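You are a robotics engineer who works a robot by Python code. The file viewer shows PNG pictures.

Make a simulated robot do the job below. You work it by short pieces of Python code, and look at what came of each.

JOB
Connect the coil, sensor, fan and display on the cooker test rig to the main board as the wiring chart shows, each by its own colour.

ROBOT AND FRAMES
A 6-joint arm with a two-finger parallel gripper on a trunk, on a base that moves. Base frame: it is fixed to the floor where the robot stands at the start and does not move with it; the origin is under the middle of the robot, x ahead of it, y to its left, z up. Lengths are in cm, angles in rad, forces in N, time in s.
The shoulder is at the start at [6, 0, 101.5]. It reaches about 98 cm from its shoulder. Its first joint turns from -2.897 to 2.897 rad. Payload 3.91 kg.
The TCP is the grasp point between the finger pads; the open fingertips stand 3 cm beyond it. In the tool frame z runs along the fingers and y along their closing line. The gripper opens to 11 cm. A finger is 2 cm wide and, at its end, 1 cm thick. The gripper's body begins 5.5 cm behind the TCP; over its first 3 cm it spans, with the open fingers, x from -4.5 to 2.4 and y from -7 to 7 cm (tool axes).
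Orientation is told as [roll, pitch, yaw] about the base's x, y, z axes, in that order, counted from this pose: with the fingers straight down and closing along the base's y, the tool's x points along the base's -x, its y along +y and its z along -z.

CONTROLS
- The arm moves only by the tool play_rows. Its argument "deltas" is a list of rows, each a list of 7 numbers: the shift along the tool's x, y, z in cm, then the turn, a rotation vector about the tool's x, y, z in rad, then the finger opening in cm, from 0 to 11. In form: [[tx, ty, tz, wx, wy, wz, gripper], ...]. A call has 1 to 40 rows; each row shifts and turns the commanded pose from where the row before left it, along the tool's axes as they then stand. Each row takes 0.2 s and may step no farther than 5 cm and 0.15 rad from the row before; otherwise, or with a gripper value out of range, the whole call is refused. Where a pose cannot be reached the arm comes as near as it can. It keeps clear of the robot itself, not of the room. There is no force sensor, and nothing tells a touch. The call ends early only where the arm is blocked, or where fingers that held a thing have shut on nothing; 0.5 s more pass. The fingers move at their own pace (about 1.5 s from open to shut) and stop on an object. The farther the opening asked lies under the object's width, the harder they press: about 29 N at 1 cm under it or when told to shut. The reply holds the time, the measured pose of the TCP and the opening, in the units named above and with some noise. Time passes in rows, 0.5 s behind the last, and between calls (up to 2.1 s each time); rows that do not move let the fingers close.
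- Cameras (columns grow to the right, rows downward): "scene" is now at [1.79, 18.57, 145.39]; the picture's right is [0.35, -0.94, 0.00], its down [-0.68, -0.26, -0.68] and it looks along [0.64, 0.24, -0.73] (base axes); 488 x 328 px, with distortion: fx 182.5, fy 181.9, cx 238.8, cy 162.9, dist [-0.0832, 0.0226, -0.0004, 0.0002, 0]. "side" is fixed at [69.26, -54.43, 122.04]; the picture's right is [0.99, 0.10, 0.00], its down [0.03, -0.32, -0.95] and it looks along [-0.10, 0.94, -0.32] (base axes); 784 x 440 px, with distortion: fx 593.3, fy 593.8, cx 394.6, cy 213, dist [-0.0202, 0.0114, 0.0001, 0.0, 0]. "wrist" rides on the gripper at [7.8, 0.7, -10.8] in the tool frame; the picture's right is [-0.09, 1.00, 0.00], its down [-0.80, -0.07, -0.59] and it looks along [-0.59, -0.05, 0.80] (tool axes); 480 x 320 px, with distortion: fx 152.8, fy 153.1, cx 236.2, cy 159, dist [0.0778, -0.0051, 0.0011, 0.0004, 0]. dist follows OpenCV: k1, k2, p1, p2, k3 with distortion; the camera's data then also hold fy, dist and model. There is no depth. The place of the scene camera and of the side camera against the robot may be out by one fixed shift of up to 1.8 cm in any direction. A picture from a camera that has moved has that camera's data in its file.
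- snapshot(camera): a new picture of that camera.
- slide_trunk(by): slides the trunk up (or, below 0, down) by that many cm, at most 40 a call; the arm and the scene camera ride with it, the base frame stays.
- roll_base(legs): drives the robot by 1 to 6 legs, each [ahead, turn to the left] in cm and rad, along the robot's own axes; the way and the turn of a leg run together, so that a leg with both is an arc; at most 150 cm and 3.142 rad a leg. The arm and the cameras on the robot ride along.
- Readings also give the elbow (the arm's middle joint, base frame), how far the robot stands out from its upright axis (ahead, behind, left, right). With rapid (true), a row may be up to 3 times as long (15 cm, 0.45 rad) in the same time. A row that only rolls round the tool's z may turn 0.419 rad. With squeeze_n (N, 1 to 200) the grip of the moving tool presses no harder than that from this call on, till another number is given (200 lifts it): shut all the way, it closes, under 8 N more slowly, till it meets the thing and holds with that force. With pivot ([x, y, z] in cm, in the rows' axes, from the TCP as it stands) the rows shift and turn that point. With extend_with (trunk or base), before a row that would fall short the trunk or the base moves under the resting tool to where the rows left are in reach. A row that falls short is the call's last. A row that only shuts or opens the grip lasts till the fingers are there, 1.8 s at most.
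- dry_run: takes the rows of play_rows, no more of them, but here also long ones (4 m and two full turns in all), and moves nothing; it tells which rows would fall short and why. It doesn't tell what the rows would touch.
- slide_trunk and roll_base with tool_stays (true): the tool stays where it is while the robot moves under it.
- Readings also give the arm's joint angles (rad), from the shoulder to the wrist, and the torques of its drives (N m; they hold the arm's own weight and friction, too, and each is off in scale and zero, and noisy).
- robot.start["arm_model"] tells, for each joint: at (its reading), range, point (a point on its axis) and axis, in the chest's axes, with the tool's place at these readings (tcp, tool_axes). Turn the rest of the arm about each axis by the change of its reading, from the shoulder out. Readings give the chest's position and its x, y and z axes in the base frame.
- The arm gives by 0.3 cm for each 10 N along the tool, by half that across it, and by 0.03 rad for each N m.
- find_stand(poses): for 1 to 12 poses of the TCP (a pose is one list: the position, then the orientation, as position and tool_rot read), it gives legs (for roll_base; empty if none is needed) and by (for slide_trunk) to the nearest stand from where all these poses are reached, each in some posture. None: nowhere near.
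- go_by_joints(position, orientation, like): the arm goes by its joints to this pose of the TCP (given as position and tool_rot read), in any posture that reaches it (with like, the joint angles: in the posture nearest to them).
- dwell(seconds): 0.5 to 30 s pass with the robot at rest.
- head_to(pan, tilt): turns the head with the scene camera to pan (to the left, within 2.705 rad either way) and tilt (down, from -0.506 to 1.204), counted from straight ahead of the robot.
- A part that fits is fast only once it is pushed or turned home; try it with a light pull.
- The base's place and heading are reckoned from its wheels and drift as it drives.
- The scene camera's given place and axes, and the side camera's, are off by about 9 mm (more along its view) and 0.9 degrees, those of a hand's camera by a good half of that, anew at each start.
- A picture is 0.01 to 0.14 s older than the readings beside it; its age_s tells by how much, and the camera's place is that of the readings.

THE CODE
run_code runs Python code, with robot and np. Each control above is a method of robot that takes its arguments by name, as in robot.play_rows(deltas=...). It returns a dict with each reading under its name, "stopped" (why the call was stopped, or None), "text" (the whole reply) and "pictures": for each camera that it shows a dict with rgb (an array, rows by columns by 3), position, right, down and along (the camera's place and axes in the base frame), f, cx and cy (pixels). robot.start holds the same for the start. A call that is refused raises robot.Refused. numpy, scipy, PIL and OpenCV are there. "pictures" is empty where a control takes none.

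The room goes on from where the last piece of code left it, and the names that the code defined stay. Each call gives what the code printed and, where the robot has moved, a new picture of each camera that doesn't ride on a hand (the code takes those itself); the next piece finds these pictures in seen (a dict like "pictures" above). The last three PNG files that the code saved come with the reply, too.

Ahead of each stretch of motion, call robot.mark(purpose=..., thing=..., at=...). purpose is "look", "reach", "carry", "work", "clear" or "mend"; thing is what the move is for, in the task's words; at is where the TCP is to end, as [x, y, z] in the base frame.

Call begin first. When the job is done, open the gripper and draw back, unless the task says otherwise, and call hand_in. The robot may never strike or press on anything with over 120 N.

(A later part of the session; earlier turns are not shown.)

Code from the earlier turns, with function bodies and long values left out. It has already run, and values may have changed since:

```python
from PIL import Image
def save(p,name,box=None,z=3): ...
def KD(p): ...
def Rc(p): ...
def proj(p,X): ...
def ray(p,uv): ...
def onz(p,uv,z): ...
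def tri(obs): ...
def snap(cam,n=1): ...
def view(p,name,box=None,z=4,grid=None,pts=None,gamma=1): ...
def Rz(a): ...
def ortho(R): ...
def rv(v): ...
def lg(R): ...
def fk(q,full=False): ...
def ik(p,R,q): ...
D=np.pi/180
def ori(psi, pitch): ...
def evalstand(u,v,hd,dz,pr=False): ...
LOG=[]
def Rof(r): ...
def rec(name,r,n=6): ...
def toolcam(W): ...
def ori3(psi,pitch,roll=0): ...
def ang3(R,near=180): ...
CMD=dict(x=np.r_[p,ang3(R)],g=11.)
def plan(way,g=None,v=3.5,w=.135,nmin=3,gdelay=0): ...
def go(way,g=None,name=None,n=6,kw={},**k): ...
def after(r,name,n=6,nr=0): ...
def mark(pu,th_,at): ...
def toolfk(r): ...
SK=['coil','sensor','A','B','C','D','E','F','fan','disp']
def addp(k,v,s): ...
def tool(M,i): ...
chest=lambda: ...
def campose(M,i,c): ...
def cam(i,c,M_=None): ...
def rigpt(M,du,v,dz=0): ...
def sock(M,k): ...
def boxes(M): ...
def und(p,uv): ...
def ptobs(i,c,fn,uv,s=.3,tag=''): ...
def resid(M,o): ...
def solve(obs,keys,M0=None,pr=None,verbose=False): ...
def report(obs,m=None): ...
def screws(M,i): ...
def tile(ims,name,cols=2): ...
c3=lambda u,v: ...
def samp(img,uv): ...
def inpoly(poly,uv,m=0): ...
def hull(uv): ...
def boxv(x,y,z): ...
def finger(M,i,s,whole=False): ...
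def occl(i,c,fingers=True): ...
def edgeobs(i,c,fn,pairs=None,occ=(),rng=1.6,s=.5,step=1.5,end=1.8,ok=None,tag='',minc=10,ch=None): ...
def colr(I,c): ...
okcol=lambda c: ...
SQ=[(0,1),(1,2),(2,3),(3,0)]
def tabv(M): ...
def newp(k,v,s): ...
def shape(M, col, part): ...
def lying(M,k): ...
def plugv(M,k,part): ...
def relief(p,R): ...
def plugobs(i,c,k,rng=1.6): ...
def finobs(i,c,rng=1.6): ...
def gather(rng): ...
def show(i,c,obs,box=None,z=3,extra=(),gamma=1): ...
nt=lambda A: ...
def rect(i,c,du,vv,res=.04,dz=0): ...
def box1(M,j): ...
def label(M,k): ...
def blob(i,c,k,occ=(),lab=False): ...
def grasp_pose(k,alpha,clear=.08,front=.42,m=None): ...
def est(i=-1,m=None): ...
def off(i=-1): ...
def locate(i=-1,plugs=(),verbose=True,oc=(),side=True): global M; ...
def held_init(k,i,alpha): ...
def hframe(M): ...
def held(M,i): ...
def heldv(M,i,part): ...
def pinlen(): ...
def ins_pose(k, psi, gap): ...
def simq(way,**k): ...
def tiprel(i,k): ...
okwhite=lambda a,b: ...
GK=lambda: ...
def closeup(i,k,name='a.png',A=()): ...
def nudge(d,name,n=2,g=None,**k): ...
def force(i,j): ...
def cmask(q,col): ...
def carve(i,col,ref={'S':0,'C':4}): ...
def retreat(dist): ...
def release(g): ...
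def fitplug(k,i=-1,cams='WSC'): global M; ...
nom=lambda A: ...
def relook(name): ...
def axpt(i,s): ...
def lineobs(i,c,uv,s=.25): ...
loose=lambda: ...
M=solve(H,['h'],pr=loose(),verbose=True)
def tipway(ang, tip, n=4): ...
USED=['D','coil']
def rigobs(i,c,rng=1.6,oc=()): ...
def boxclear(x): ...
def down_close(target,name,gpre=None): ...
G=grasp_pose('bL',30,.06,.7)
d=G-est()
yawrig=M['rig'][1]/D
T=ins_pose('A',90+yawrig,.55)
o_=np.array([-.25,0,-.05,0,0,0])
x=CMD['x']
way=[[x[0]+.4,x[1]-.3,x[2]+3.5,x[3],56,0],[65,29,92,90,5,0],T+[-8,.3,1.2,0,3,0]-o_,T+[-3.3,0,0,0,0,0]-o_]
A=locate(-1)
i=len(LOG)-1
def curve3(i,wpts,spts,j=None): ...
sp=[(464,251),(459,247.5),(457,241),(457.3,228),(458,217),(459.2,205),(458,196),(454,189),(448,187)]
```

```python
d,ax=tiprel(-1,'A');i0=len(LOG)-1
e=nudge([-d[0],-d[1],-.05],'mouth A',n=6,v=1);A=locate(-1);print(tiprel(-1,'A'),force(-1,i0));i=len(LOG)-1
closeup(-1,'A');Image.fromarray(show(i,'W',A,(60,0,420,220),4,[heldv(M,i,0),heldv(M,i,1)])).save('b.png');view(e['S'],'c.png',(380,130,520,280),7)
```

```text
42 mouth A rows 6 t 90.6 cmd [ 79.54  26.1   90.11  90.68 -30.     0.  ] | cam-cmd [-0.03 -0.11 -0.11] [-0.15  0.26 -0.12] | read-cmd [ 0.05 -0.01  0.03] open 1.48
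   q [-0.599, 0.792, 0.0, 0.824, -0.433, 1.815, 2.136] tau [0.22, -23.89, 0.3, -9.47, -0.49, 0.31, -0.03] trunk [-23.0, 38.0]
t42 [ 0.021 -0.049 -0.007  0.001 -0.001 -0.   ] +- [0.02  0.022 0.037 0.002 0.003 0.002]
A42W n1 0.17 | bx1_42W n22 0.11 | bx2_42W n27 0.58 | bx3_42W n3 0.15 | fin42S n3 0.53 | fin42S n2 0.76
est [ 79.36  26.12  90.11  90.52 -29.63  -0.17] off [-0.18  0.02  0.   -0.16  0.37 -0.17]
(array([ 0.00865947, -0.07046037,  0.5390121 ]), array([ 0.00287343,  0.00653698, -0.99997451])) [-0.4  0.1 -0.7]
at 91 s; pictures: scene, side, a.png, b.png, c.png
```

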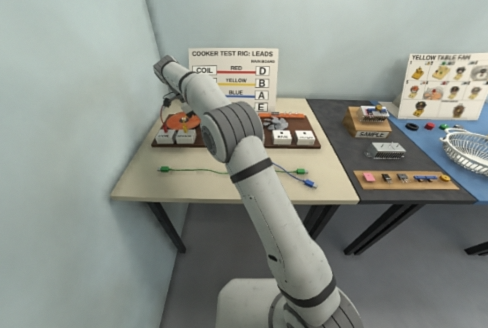

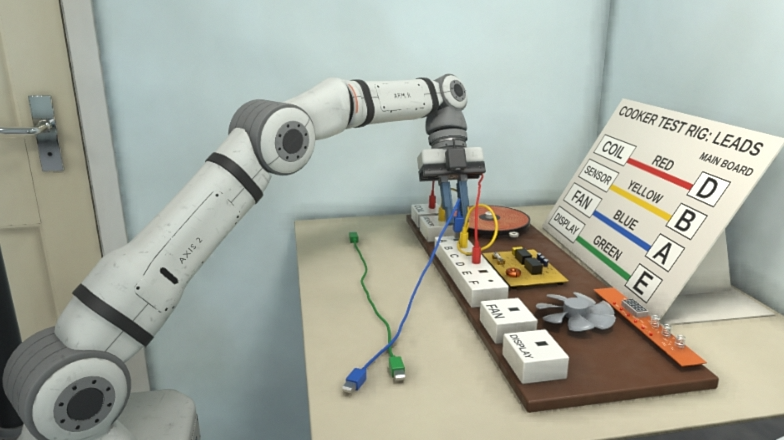

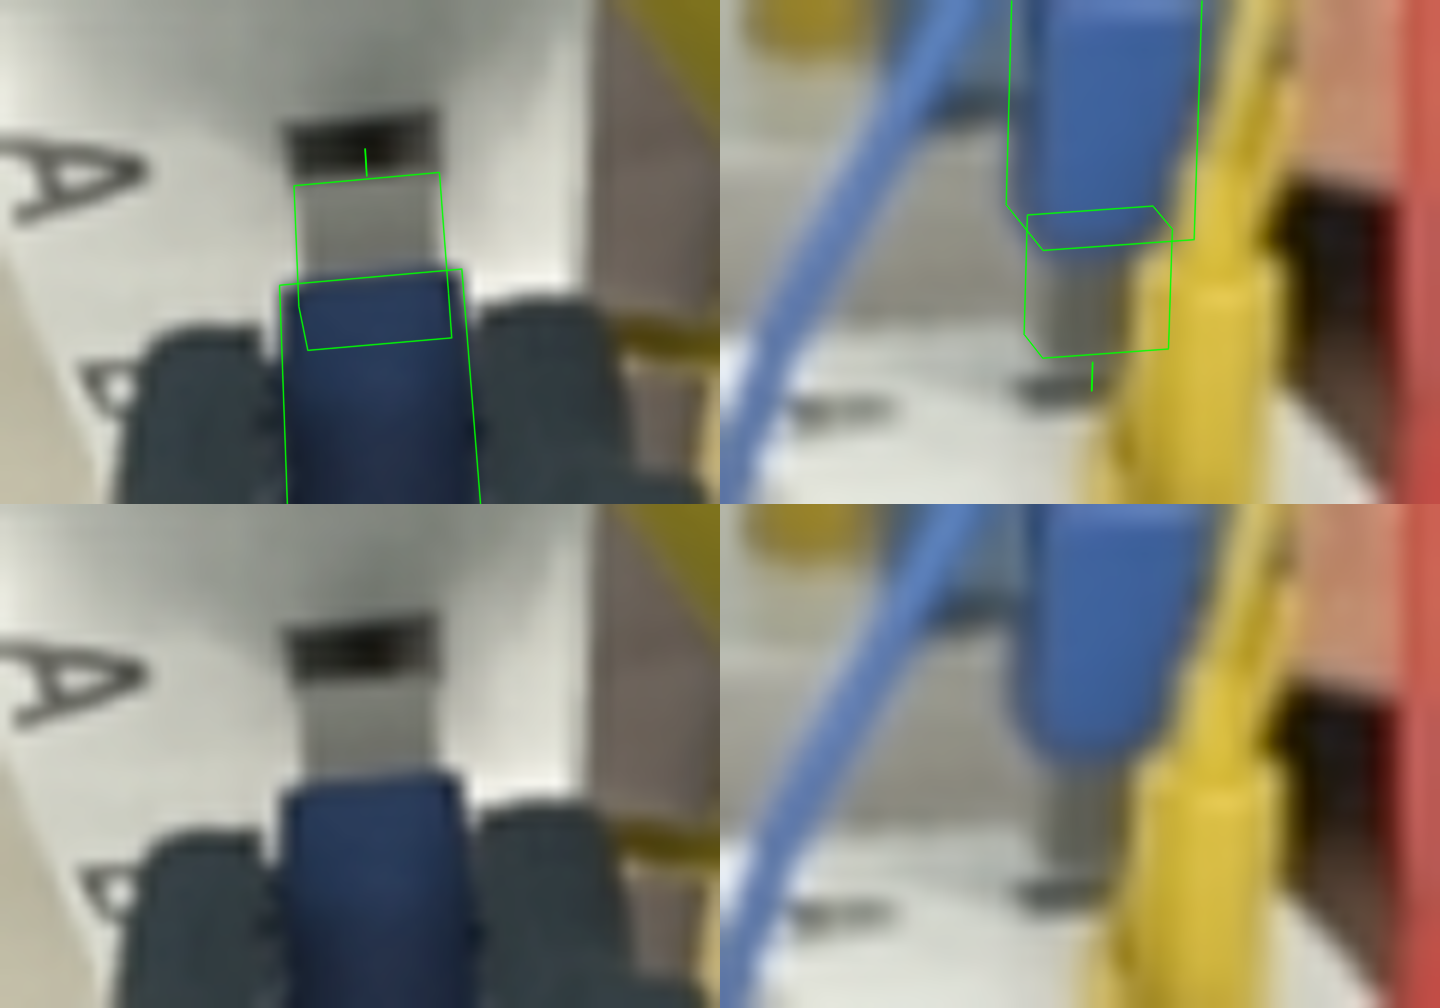

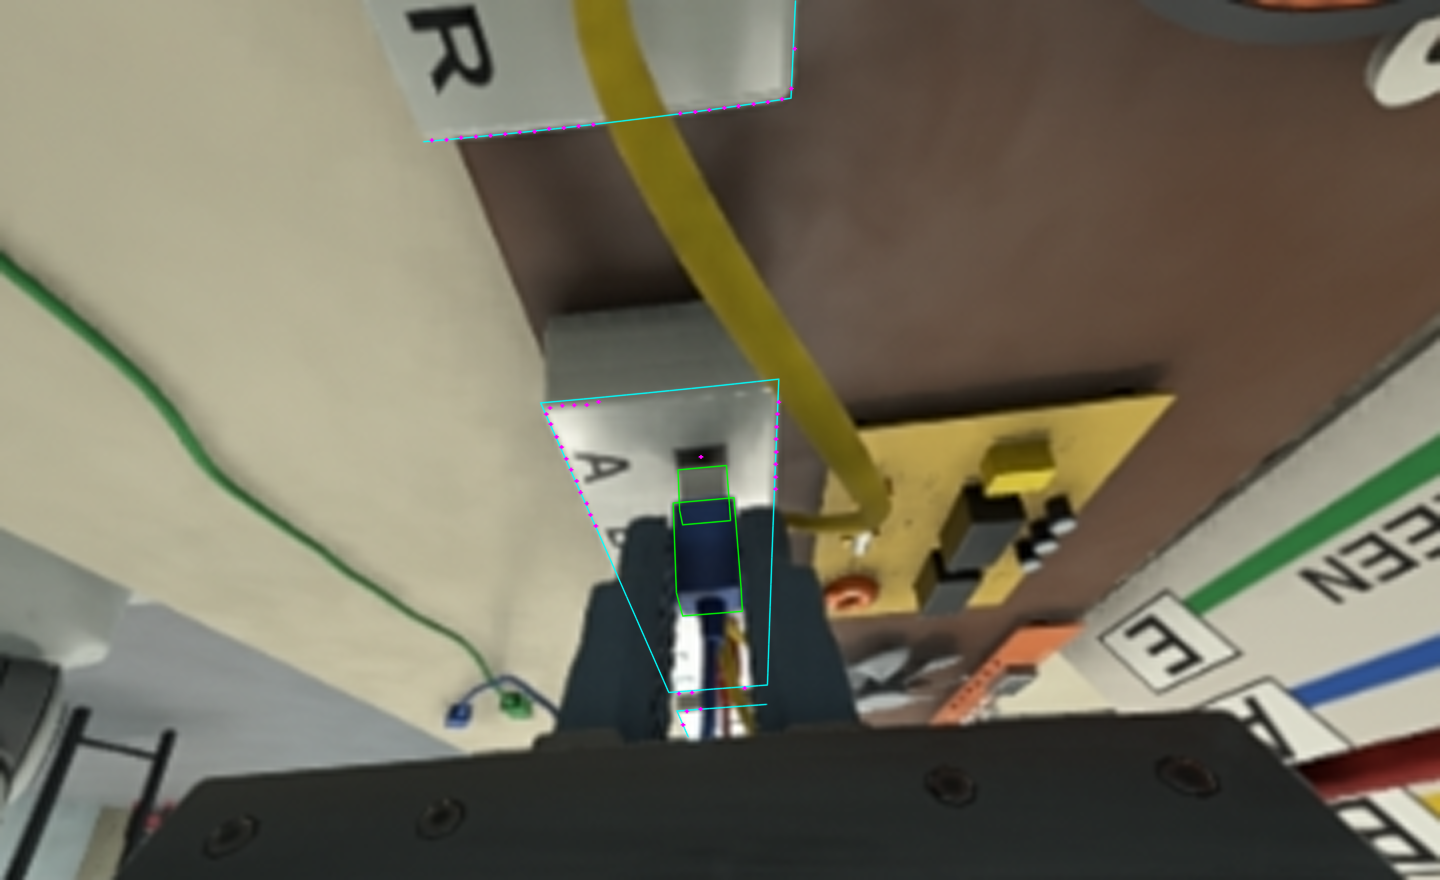

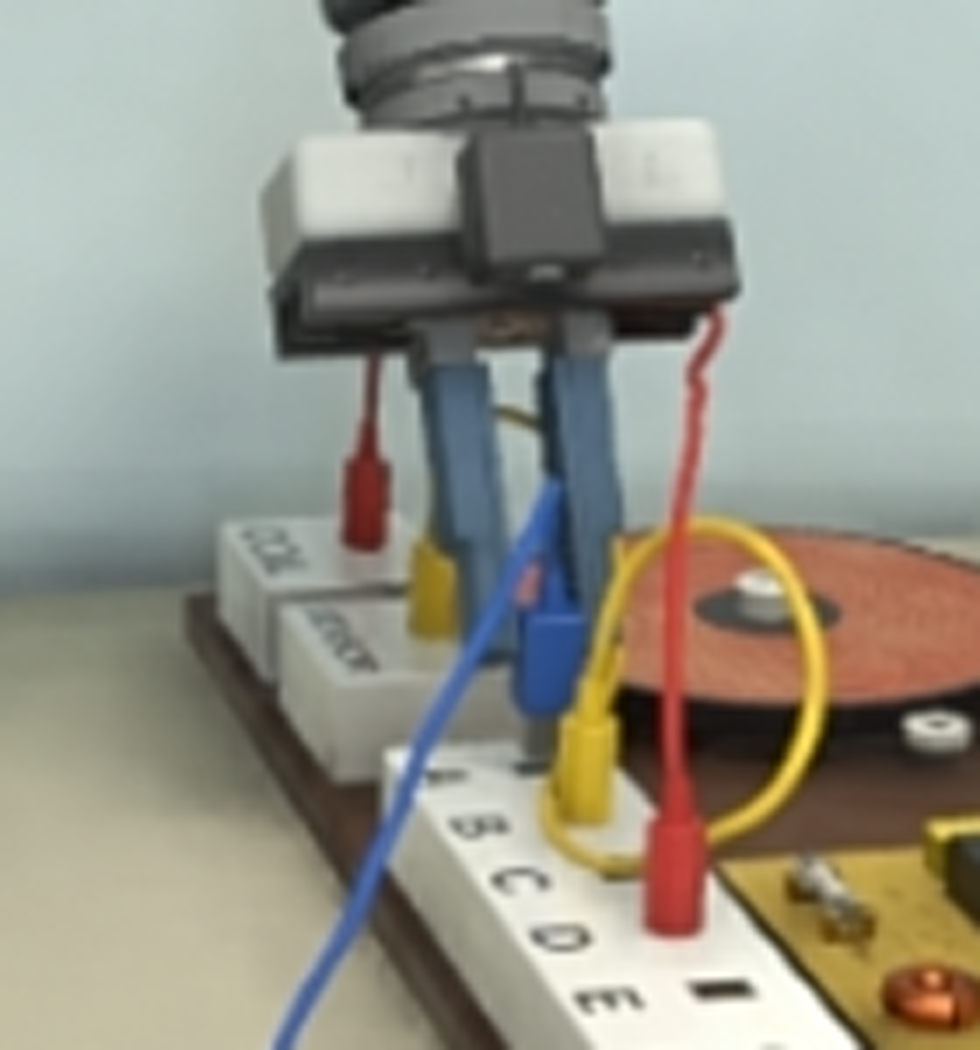

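```python
newp('sq',[.675,.475],.1)
def sockv(M,k):
    a,b=M['sq'];v=M['sv'][SK.index(k)];return rigpt(M,np.array([-a,a,a,-a]),v+np.array([-b,-b,b,b]),np.zeros(4)).T
def sockobs(i,c,k,oc=()): return edgeobs(i,c,lambda M:sockv(M,k),SQ,occl(i,c)+list(oc),1.3,ok=lambda a,b:b.mean(1)>a.mean(1)+30,tag='sq'+k,s=.3,step=1.2,end=1.5)
Q=sockobs(25,'W','disp')+sockobs(24,'W','disp')+sockobs(5,'W','disp')+sockobs(3,'W','fan');M=solve(Q,['sq'],verbose=True);report(Q)
tile([show(i,'S',[],(u-12,215,u+12,245),24,E) for i,u in((41,439),(42,457)) for E in([heldv(M,i,0),heldv(M,i,0)[:4],heldv(M,i,1),sockv(M,'A')],[])],'a.png')
tile([show(41,'W',[],(220,105,280,160),12,[heldv(M,41,0),heldv(M,41,0)[:4],heldv(M,41,1),sockv(M,'A')]),show(42,'W',[],(205,105,265,160),12,[heldv(M,42,0),heldv(M,42,0)[:4],heldv(M,42,1),sockv(M,'A')])],'b.png')
```

```text
sq [0.665 0.468] +- [0.004 0.003]
sqdisp25W n42 0.09 | sqdisp24W n36 0.06 | sqdisp5W n38 0.07 | sqfan3W n22 0.05
at 91 s; pictures: a.png, b.png
```

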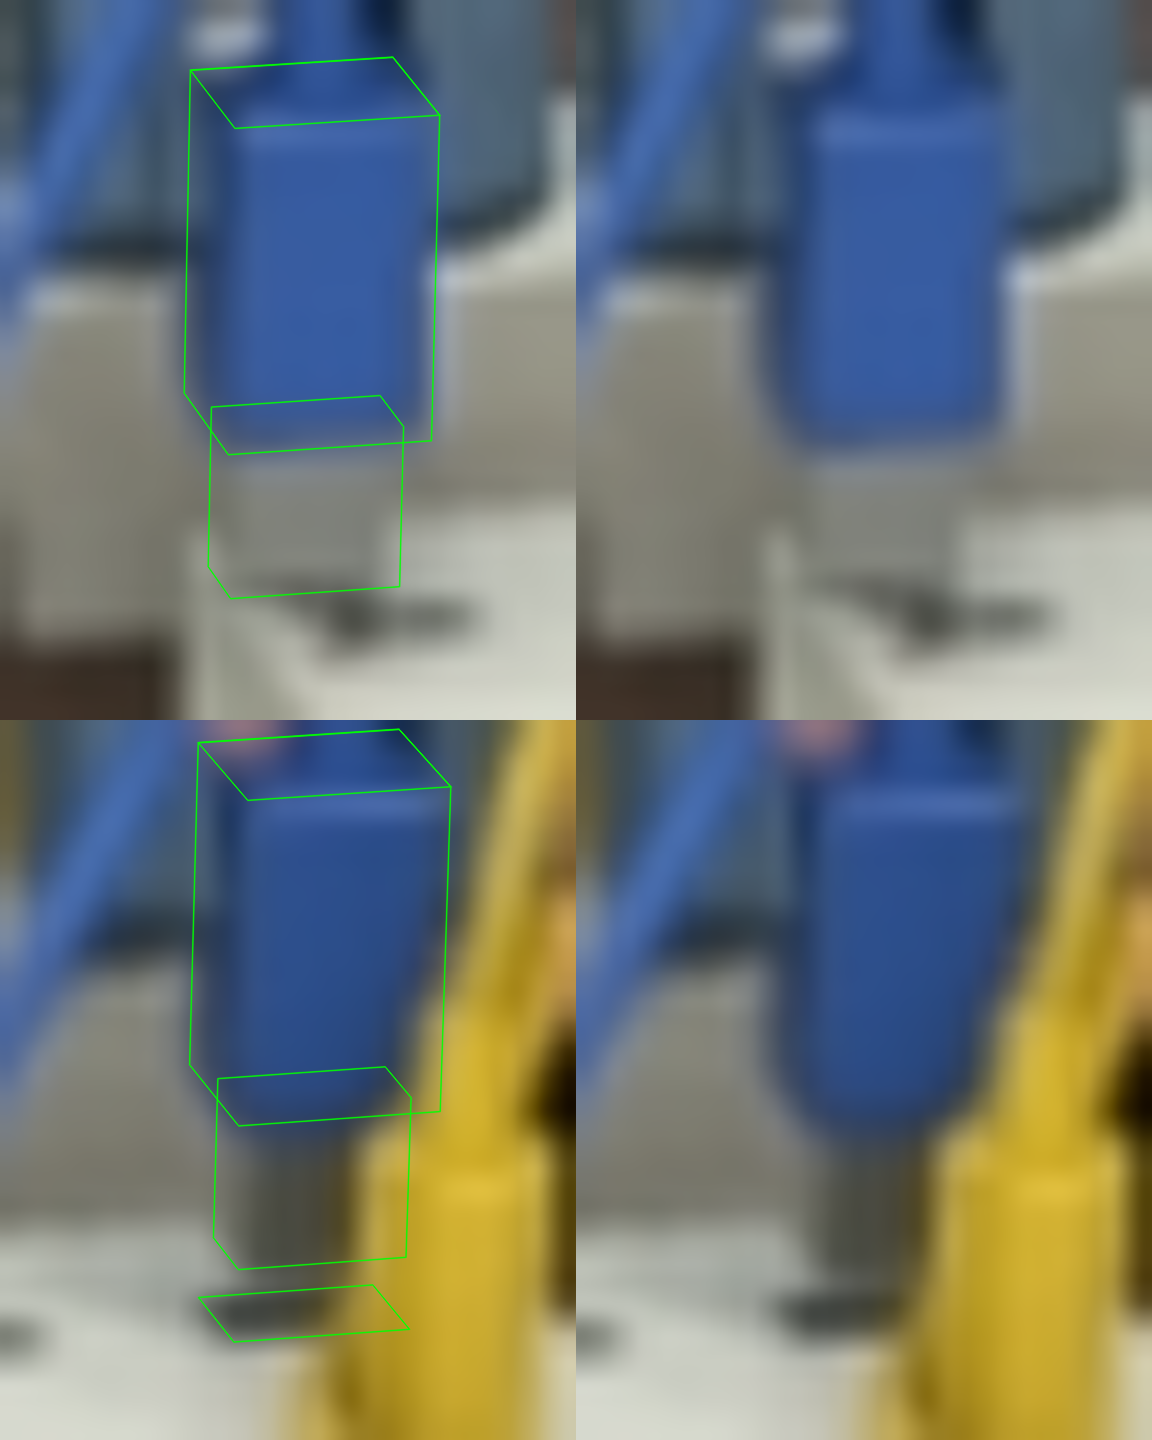

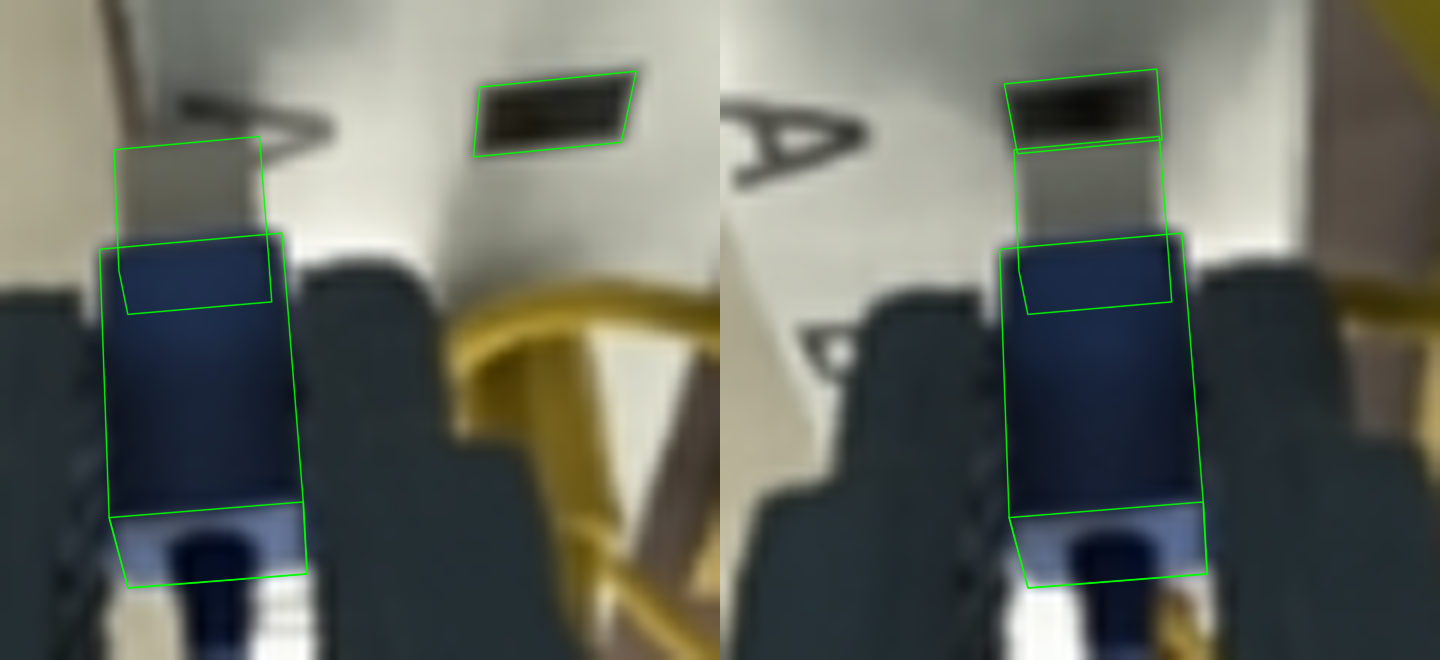

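```python
h,Rh=hframe(M);M['h'][:3]+=-.05*Rh[:,2]+.035*Rh[:,0];d,ax=tiprel(-1,'A');print(d);x=CMD['x'];i0=len(LOG)-1
mark('work','press blue plug home in socket A',ins_pose('A',90+yawrig,-pinlen()))
c=np.r_[-d[0]-.01,-d[1],0,.1,-.2,0]
e=go([x+c+[0,0,-.2,0,0,0],x+c+[0,0,-1.0,0,0,0]],name='start A',v=.35);USED.append('A');A=locate(-1);print(tiprel(-1,'A'),force(-1,i0));closeup(-1,'A')
```

```text
[ 0.00921806 -0.12022842  0.50368747]
43 start A rows 5 t 91.9 cmd [ 79.52  26.22  89.11  90.78 -30.2    0.  ] | cam-cmd [-0.06 -0.05  0.08] [-0.25 -0.1  -0.13] | read-cmd [-0.07  0.06  0.14] open 1.48
   q [-0.602, 0.798, 0.0, 0.84, -0.44, 1.803, 2.147] tau [-0.15, -22.5, 0.25, -7.25, -0.07, 0.21, 0.0] trunk [-23.0, 38.0]
t43 [-0.048 -0.037 -0.001  0.001  0.001 -0.001] +- [0.023 0.025 0.04  0.002 0.003 0.002]
bx1_43W n23 0.24 | bx2_43W n28 0.64 | bx3_43W n4 0.31 | fin43S n6 0.69
est [ 79.32  26.19  89.23  90.41 -30.3   -0.11] off [-0.2  -0.02  0.12 -0.37 -0.1  -0.11]
(array([-0.03864311, -0.10119507, -0.35109799]), array([ 0.0018957 , -0.00515446, -0.99998492])) [1.  0.1 3.3]
at 92 s; pictures: scene, side, a.png
```

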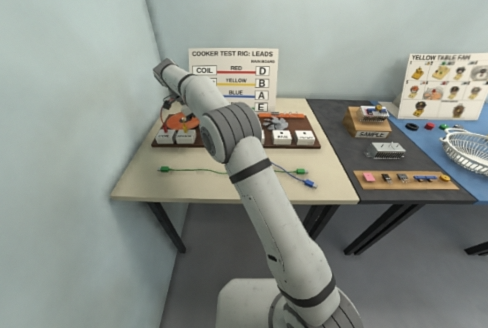

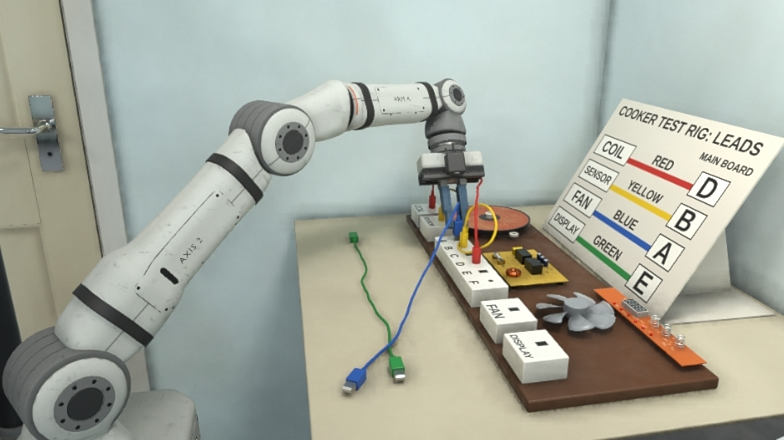

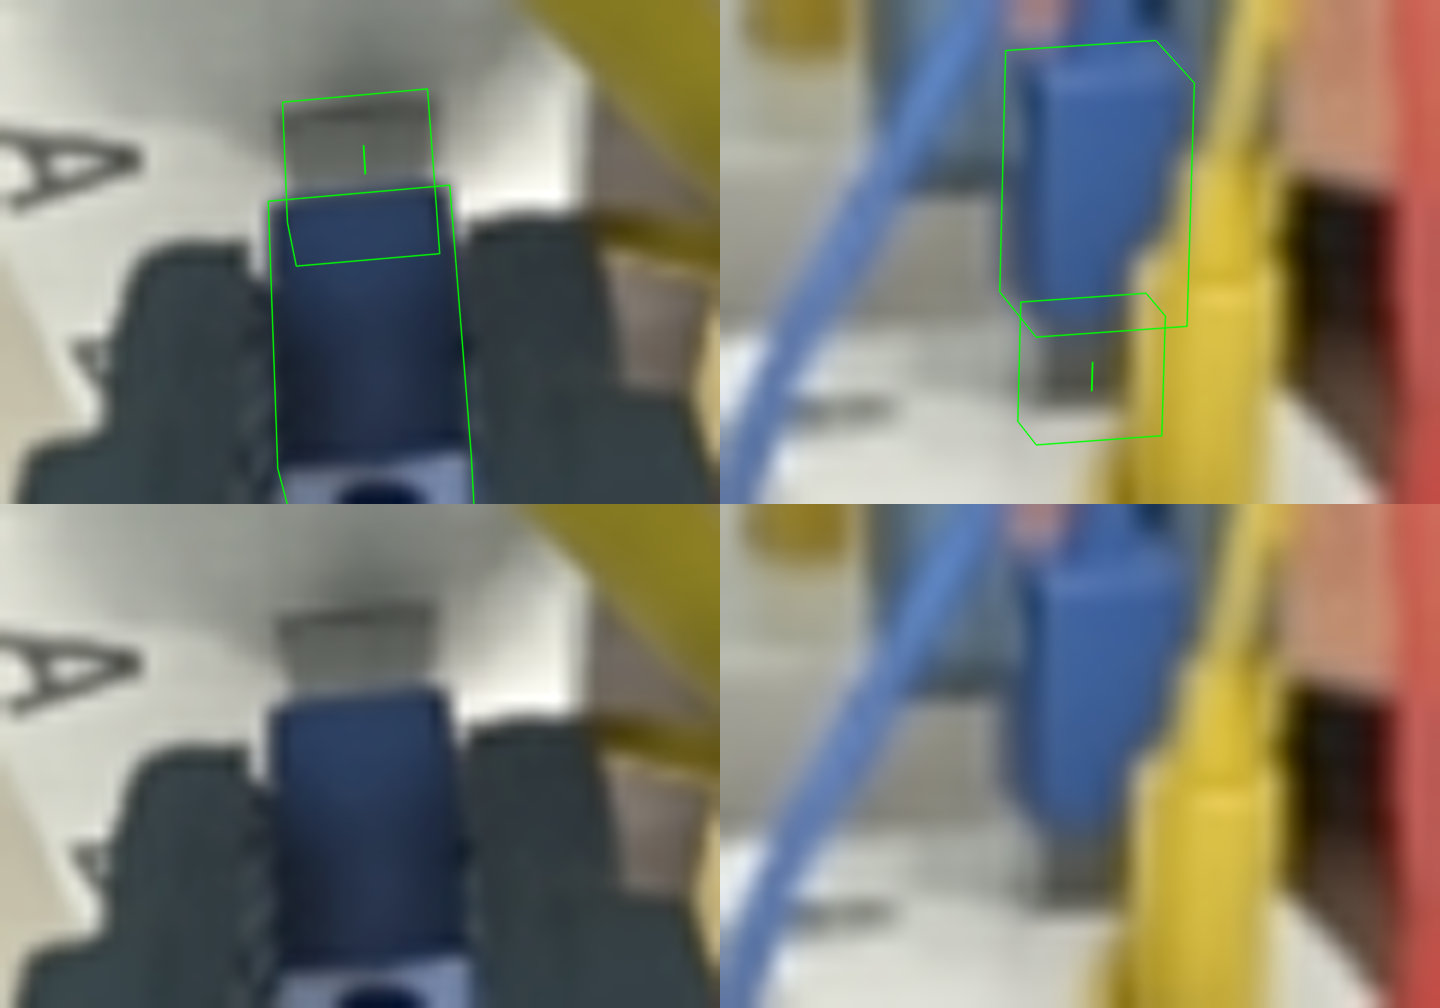

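```python
e=nudge([0,0,-1.5],'press A',n=6);A=locate(-1);print(tiprel(-1,'A'),force(-1,i0));closeup(-1,'A');view(e['S'],'c.png',(380,130,520,280),7)
```

```text
44 press A rows 6 t 93.2 cmd [ 79.52  26.22  87.61  90.78 -30.2    0.  ] | cam-cmd [-0.1  -0.1   0.71] [-0.1  -0.29 -0.56] | read-cmd [-0.07  0.03  0.78] open 1.48
   q [-0.604, 0.794, 0.0, 0.873, -0.442, 1.772, 2.161] tau [0.37, -14.03, 0.19, -2.11, 1.06, 0.06, 0.04] trunk [-23.0, 38.0]
t44 [-0.088 -0.087 -0.003  0.002  0.    -0.002] +- [0.02  0.029 0.039 0.003 0.003 0.002]
bx1_44W n19 0.21 | bx2_44W n20 0.59 | fin44S n6 0.19 | fin44S n2 1.00
est [ 79.29  26.19  88.29  90.54 -30.32  -0.53] off [-0.23 -0.03  0.68 -0.24 -0.12 -0.53]
(array([-0.02689524, -0.10786054, -1.29252435]), array([ 0.00930634, -0.00549722, -0.99994158])) [ 3.2  2.8 17.1]
at 93 s; pictures: scene, side, a.png, c.png
```

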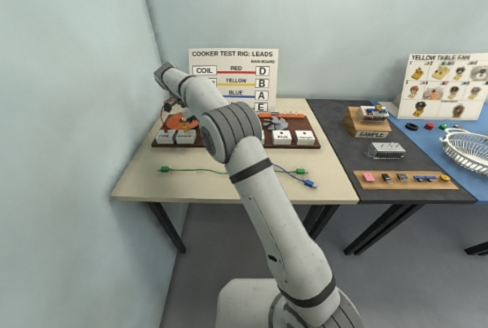

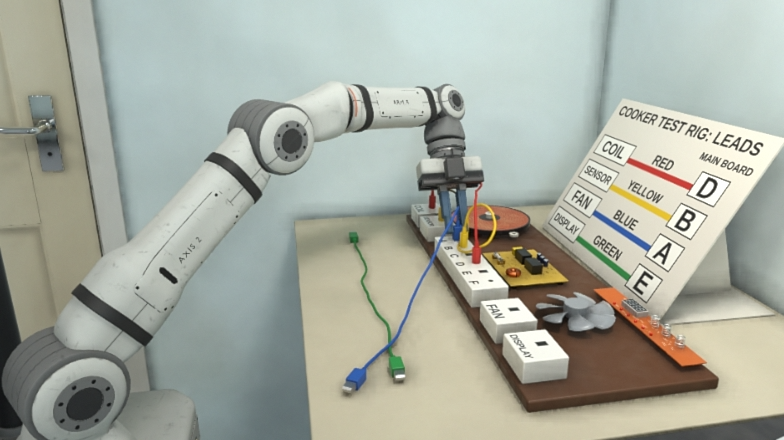

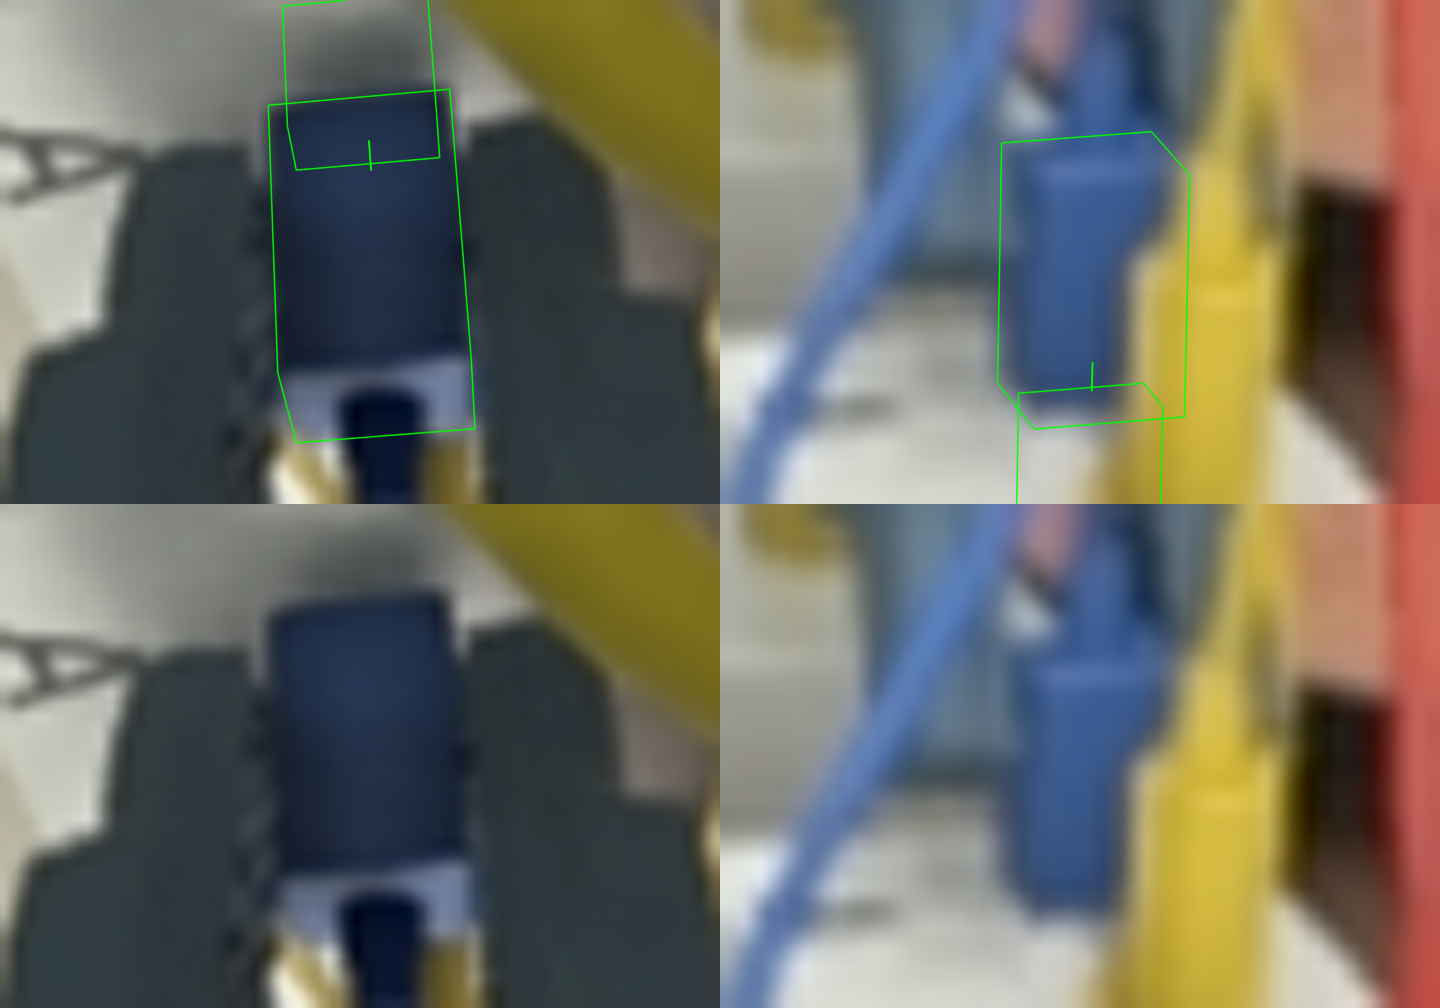

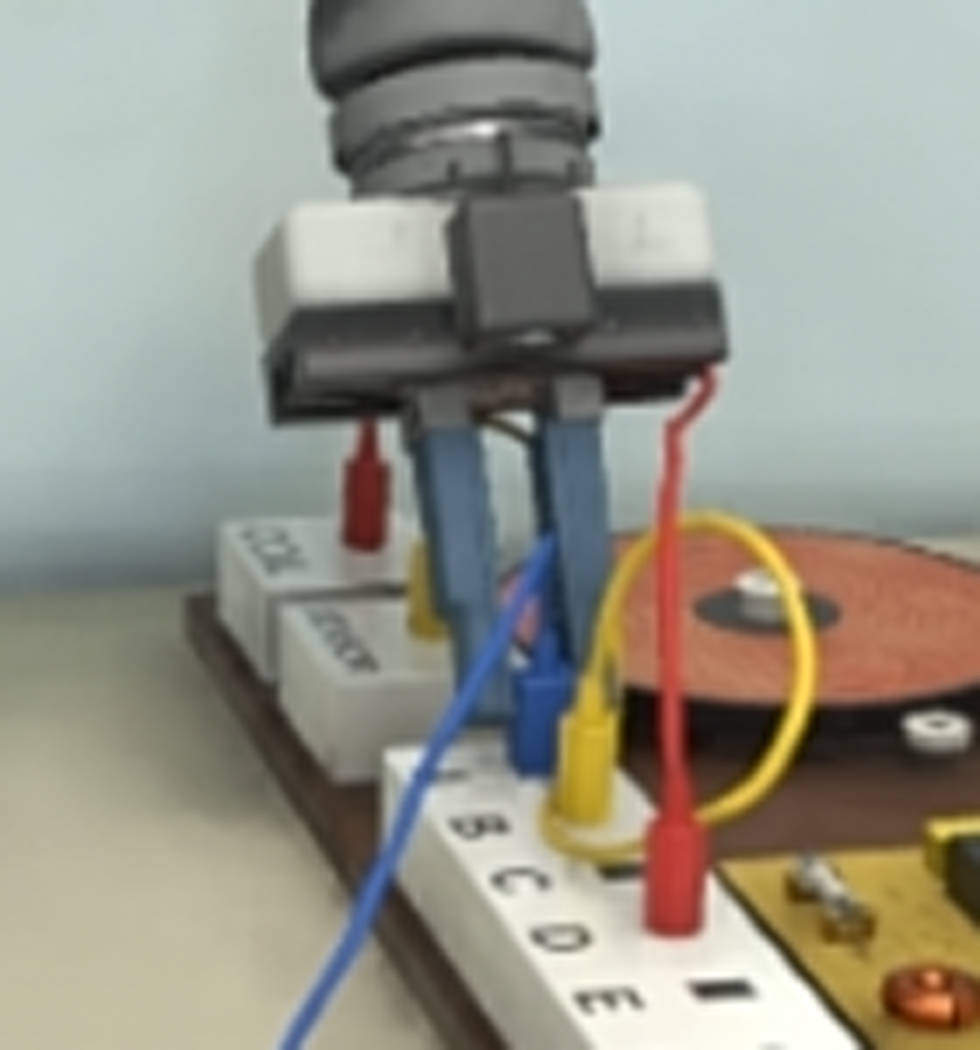

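```python
mark('work','light pull on blue plug in socket A',est())
x=CMD['x'];e=go([x+[0,0,-.17,0,0,0],x+[0,0,1.0,0,0,0]],name='pull A',v=.6);A=locate(-1);print(tiprel(-1,'A'),force(-1,i0));closeup(-1,'A');i=len(LOG)-1
view(e['S'],'b.png',(330,310,430,410),9,10);view(e['C'],'c.png',(265,155,330,200),14,5)
```

```text
45 pull A rows 4 t 94.2 cmd [ 79.52  26.22  88.61  90.78 -30.2    0.  ] | cam-cmd [ 0.02 -0.12 -0.34] [-0.1  -0.22  0.09] | read-cmd [-0.03  0.03 -0.22] open 1.48
   q [-0.602, 0.798, 0.0, 0.862, -0.436, 1.784, 2.154] tau [-0.91, -25.8, 0.12, -11.18, -0.21, 0.07, -0.01] trunk [-23.0, 38.0]
t45 [-0.021 -0.065 -0.104  0.002  0.    -0.001] +- [0.021 0.027 0.038 0.003 0.003 0.002]
bx1_45W n22 0.16 | bx2_45W n23 0.60 | fin45S n5 0.20 | fin45S n2 1.14
est [ 79.32  26.2   88.3   90.51 -30.2    0.03] off [-0.19 -0.02 -0.31 -0.27  0.    0.03]
(array([-0.04153442, -0.09107911, -1.28632074]), array([-0.00055369, -0.00344365, -0.99999392])) [-0.5 -3.  -3.2]
at 94 s; pictures: scene, side, a.png, b.png, c.png
```

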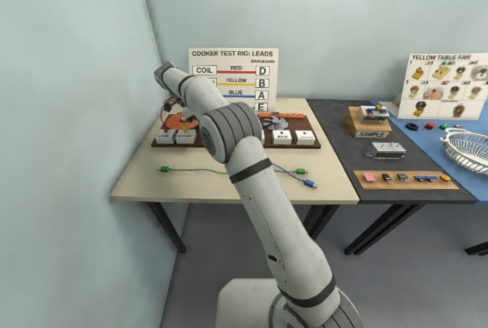

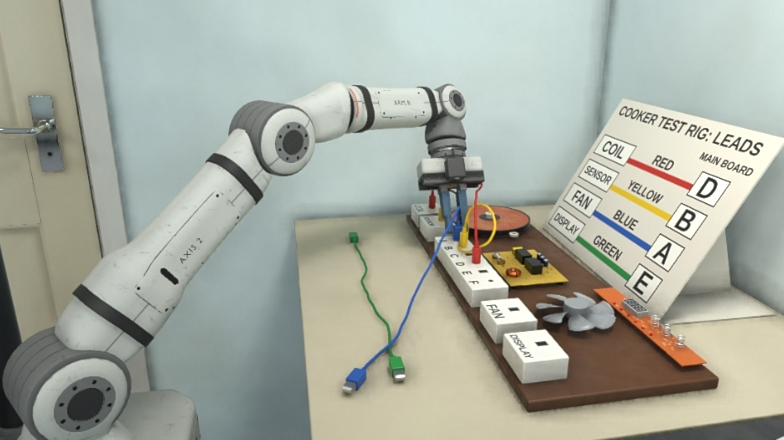

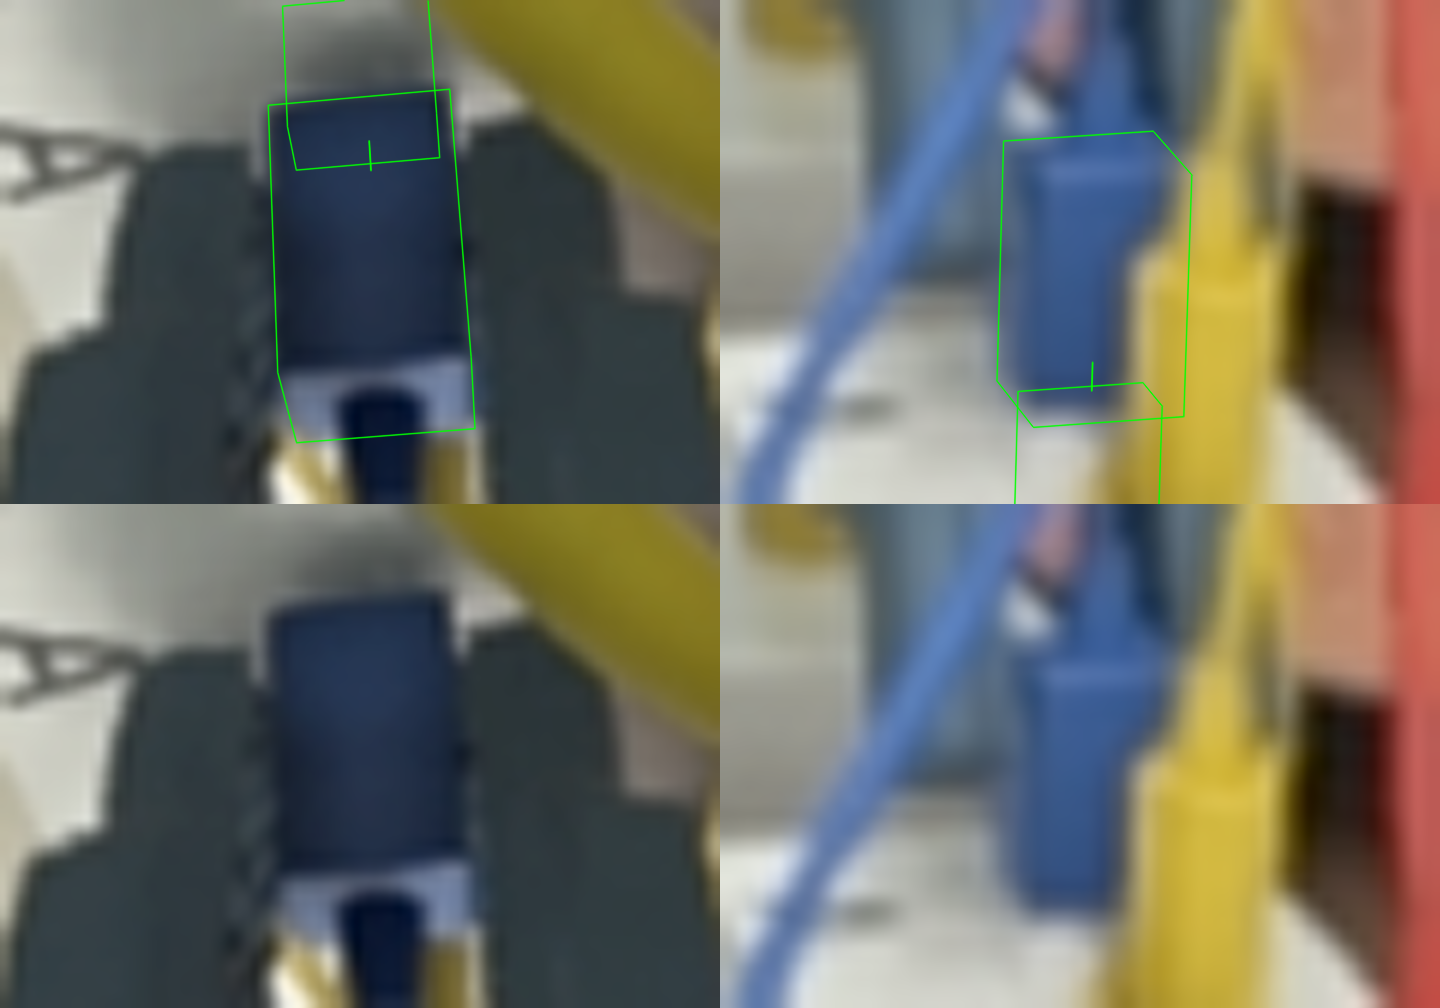

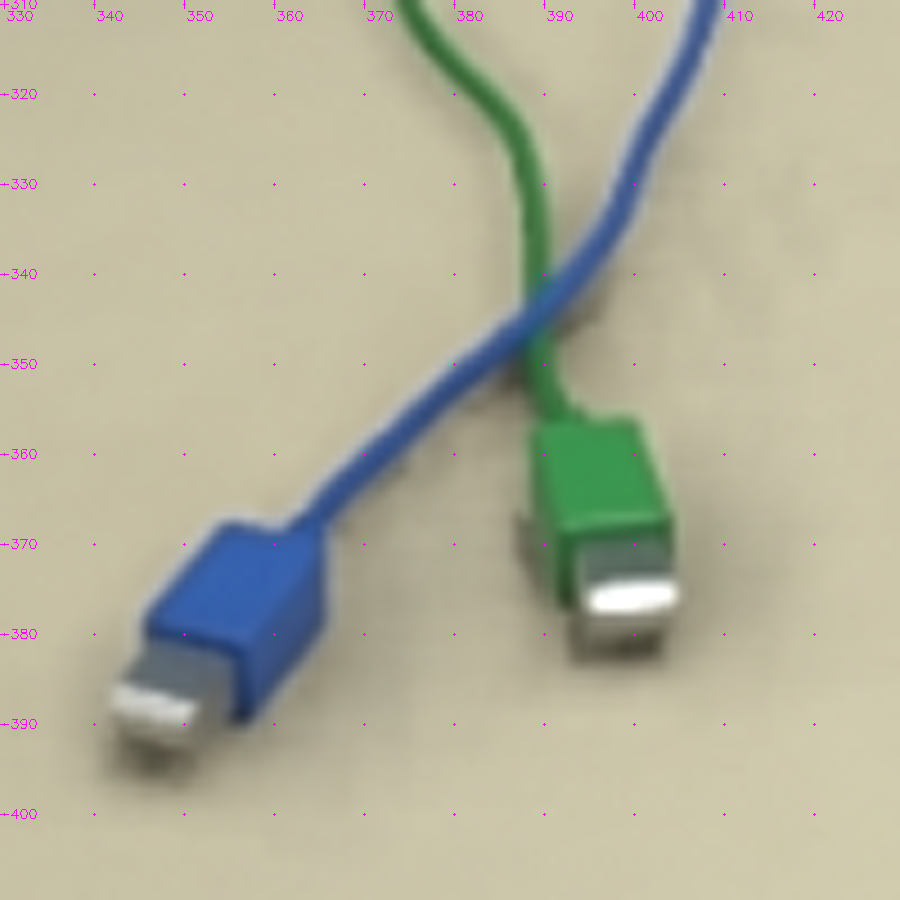

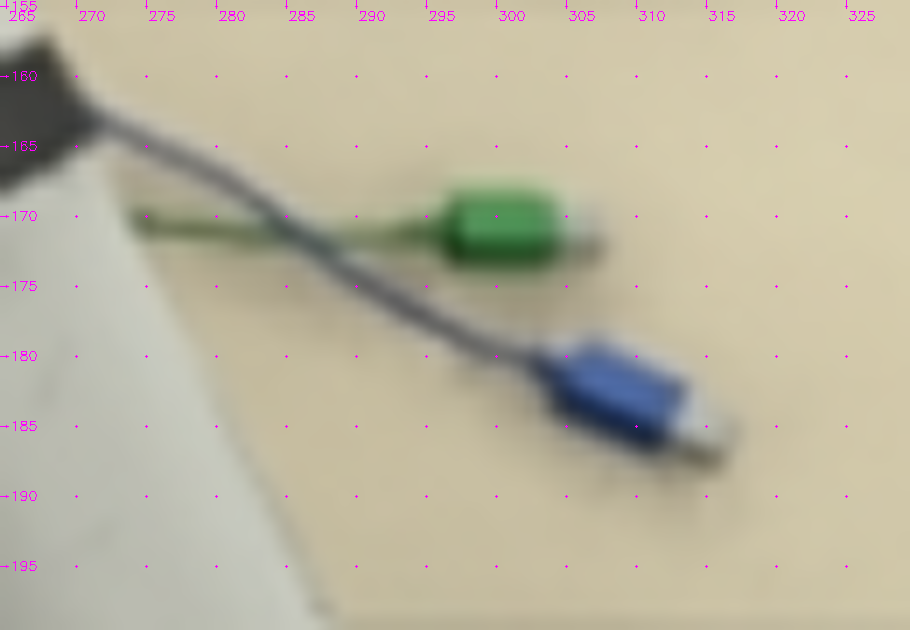

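```python
P_=onz(cam(45,'S'),[(345.5,378.5),(357,380.7),(354.5,367.5),(365.7,369.3)],79.97+1.3);c=P_[:2].mean(0);dd=c-P_[2:].mean(0)
newp('bR2',[c[0],c[1],np.arctan2(dd[1],dd[0])],[.5,.5,.15]);print(M['bR2']);fitplug('bR2',-1,'SC')
x=CMD['x'];way=[x+[0,1.9,1.2,0,0,0],x+[-2.5,2.1,1.8,0,0,0],x+[-7,2,3,2,2,0]]
mark('clear','blue plug in socket A',way[-1]);release(2.2)
e=go(way,name='out A',v=2);view(e['S'],'a.png',(360,120,520,280),7);view(e['W'],'b.png',None,3)
```

```text
[57.03989835 -9.82442776 -2.11544822]
bR2 [56.982 -9.838 -2.138] +- [0.046 0.052 0.024]
bR245S n18 0.10 | bR245C n10 0.14
open 2.2 None
46 out A rows 7 t 96.8 cmd [ 72.52  28.22  91.61  92.78 -28.2    0.  ] | cam-cmd [-0.04 -0.03 -0.23] [-0.42 -0.09 -0.11] | read-cmd [-0.18  0.12 -0.35] open 2.2
   q [-0.689, 0.62, 0.0, 1.091, -0.389, 1.737, 2.232] tau [0.59, -22.03, 0.28, -8.71, -0.28, 0.34, 0.0] trunk [-23.0, 38.0]
at 97 s; pictures: scene, side, a.png, b.png
```

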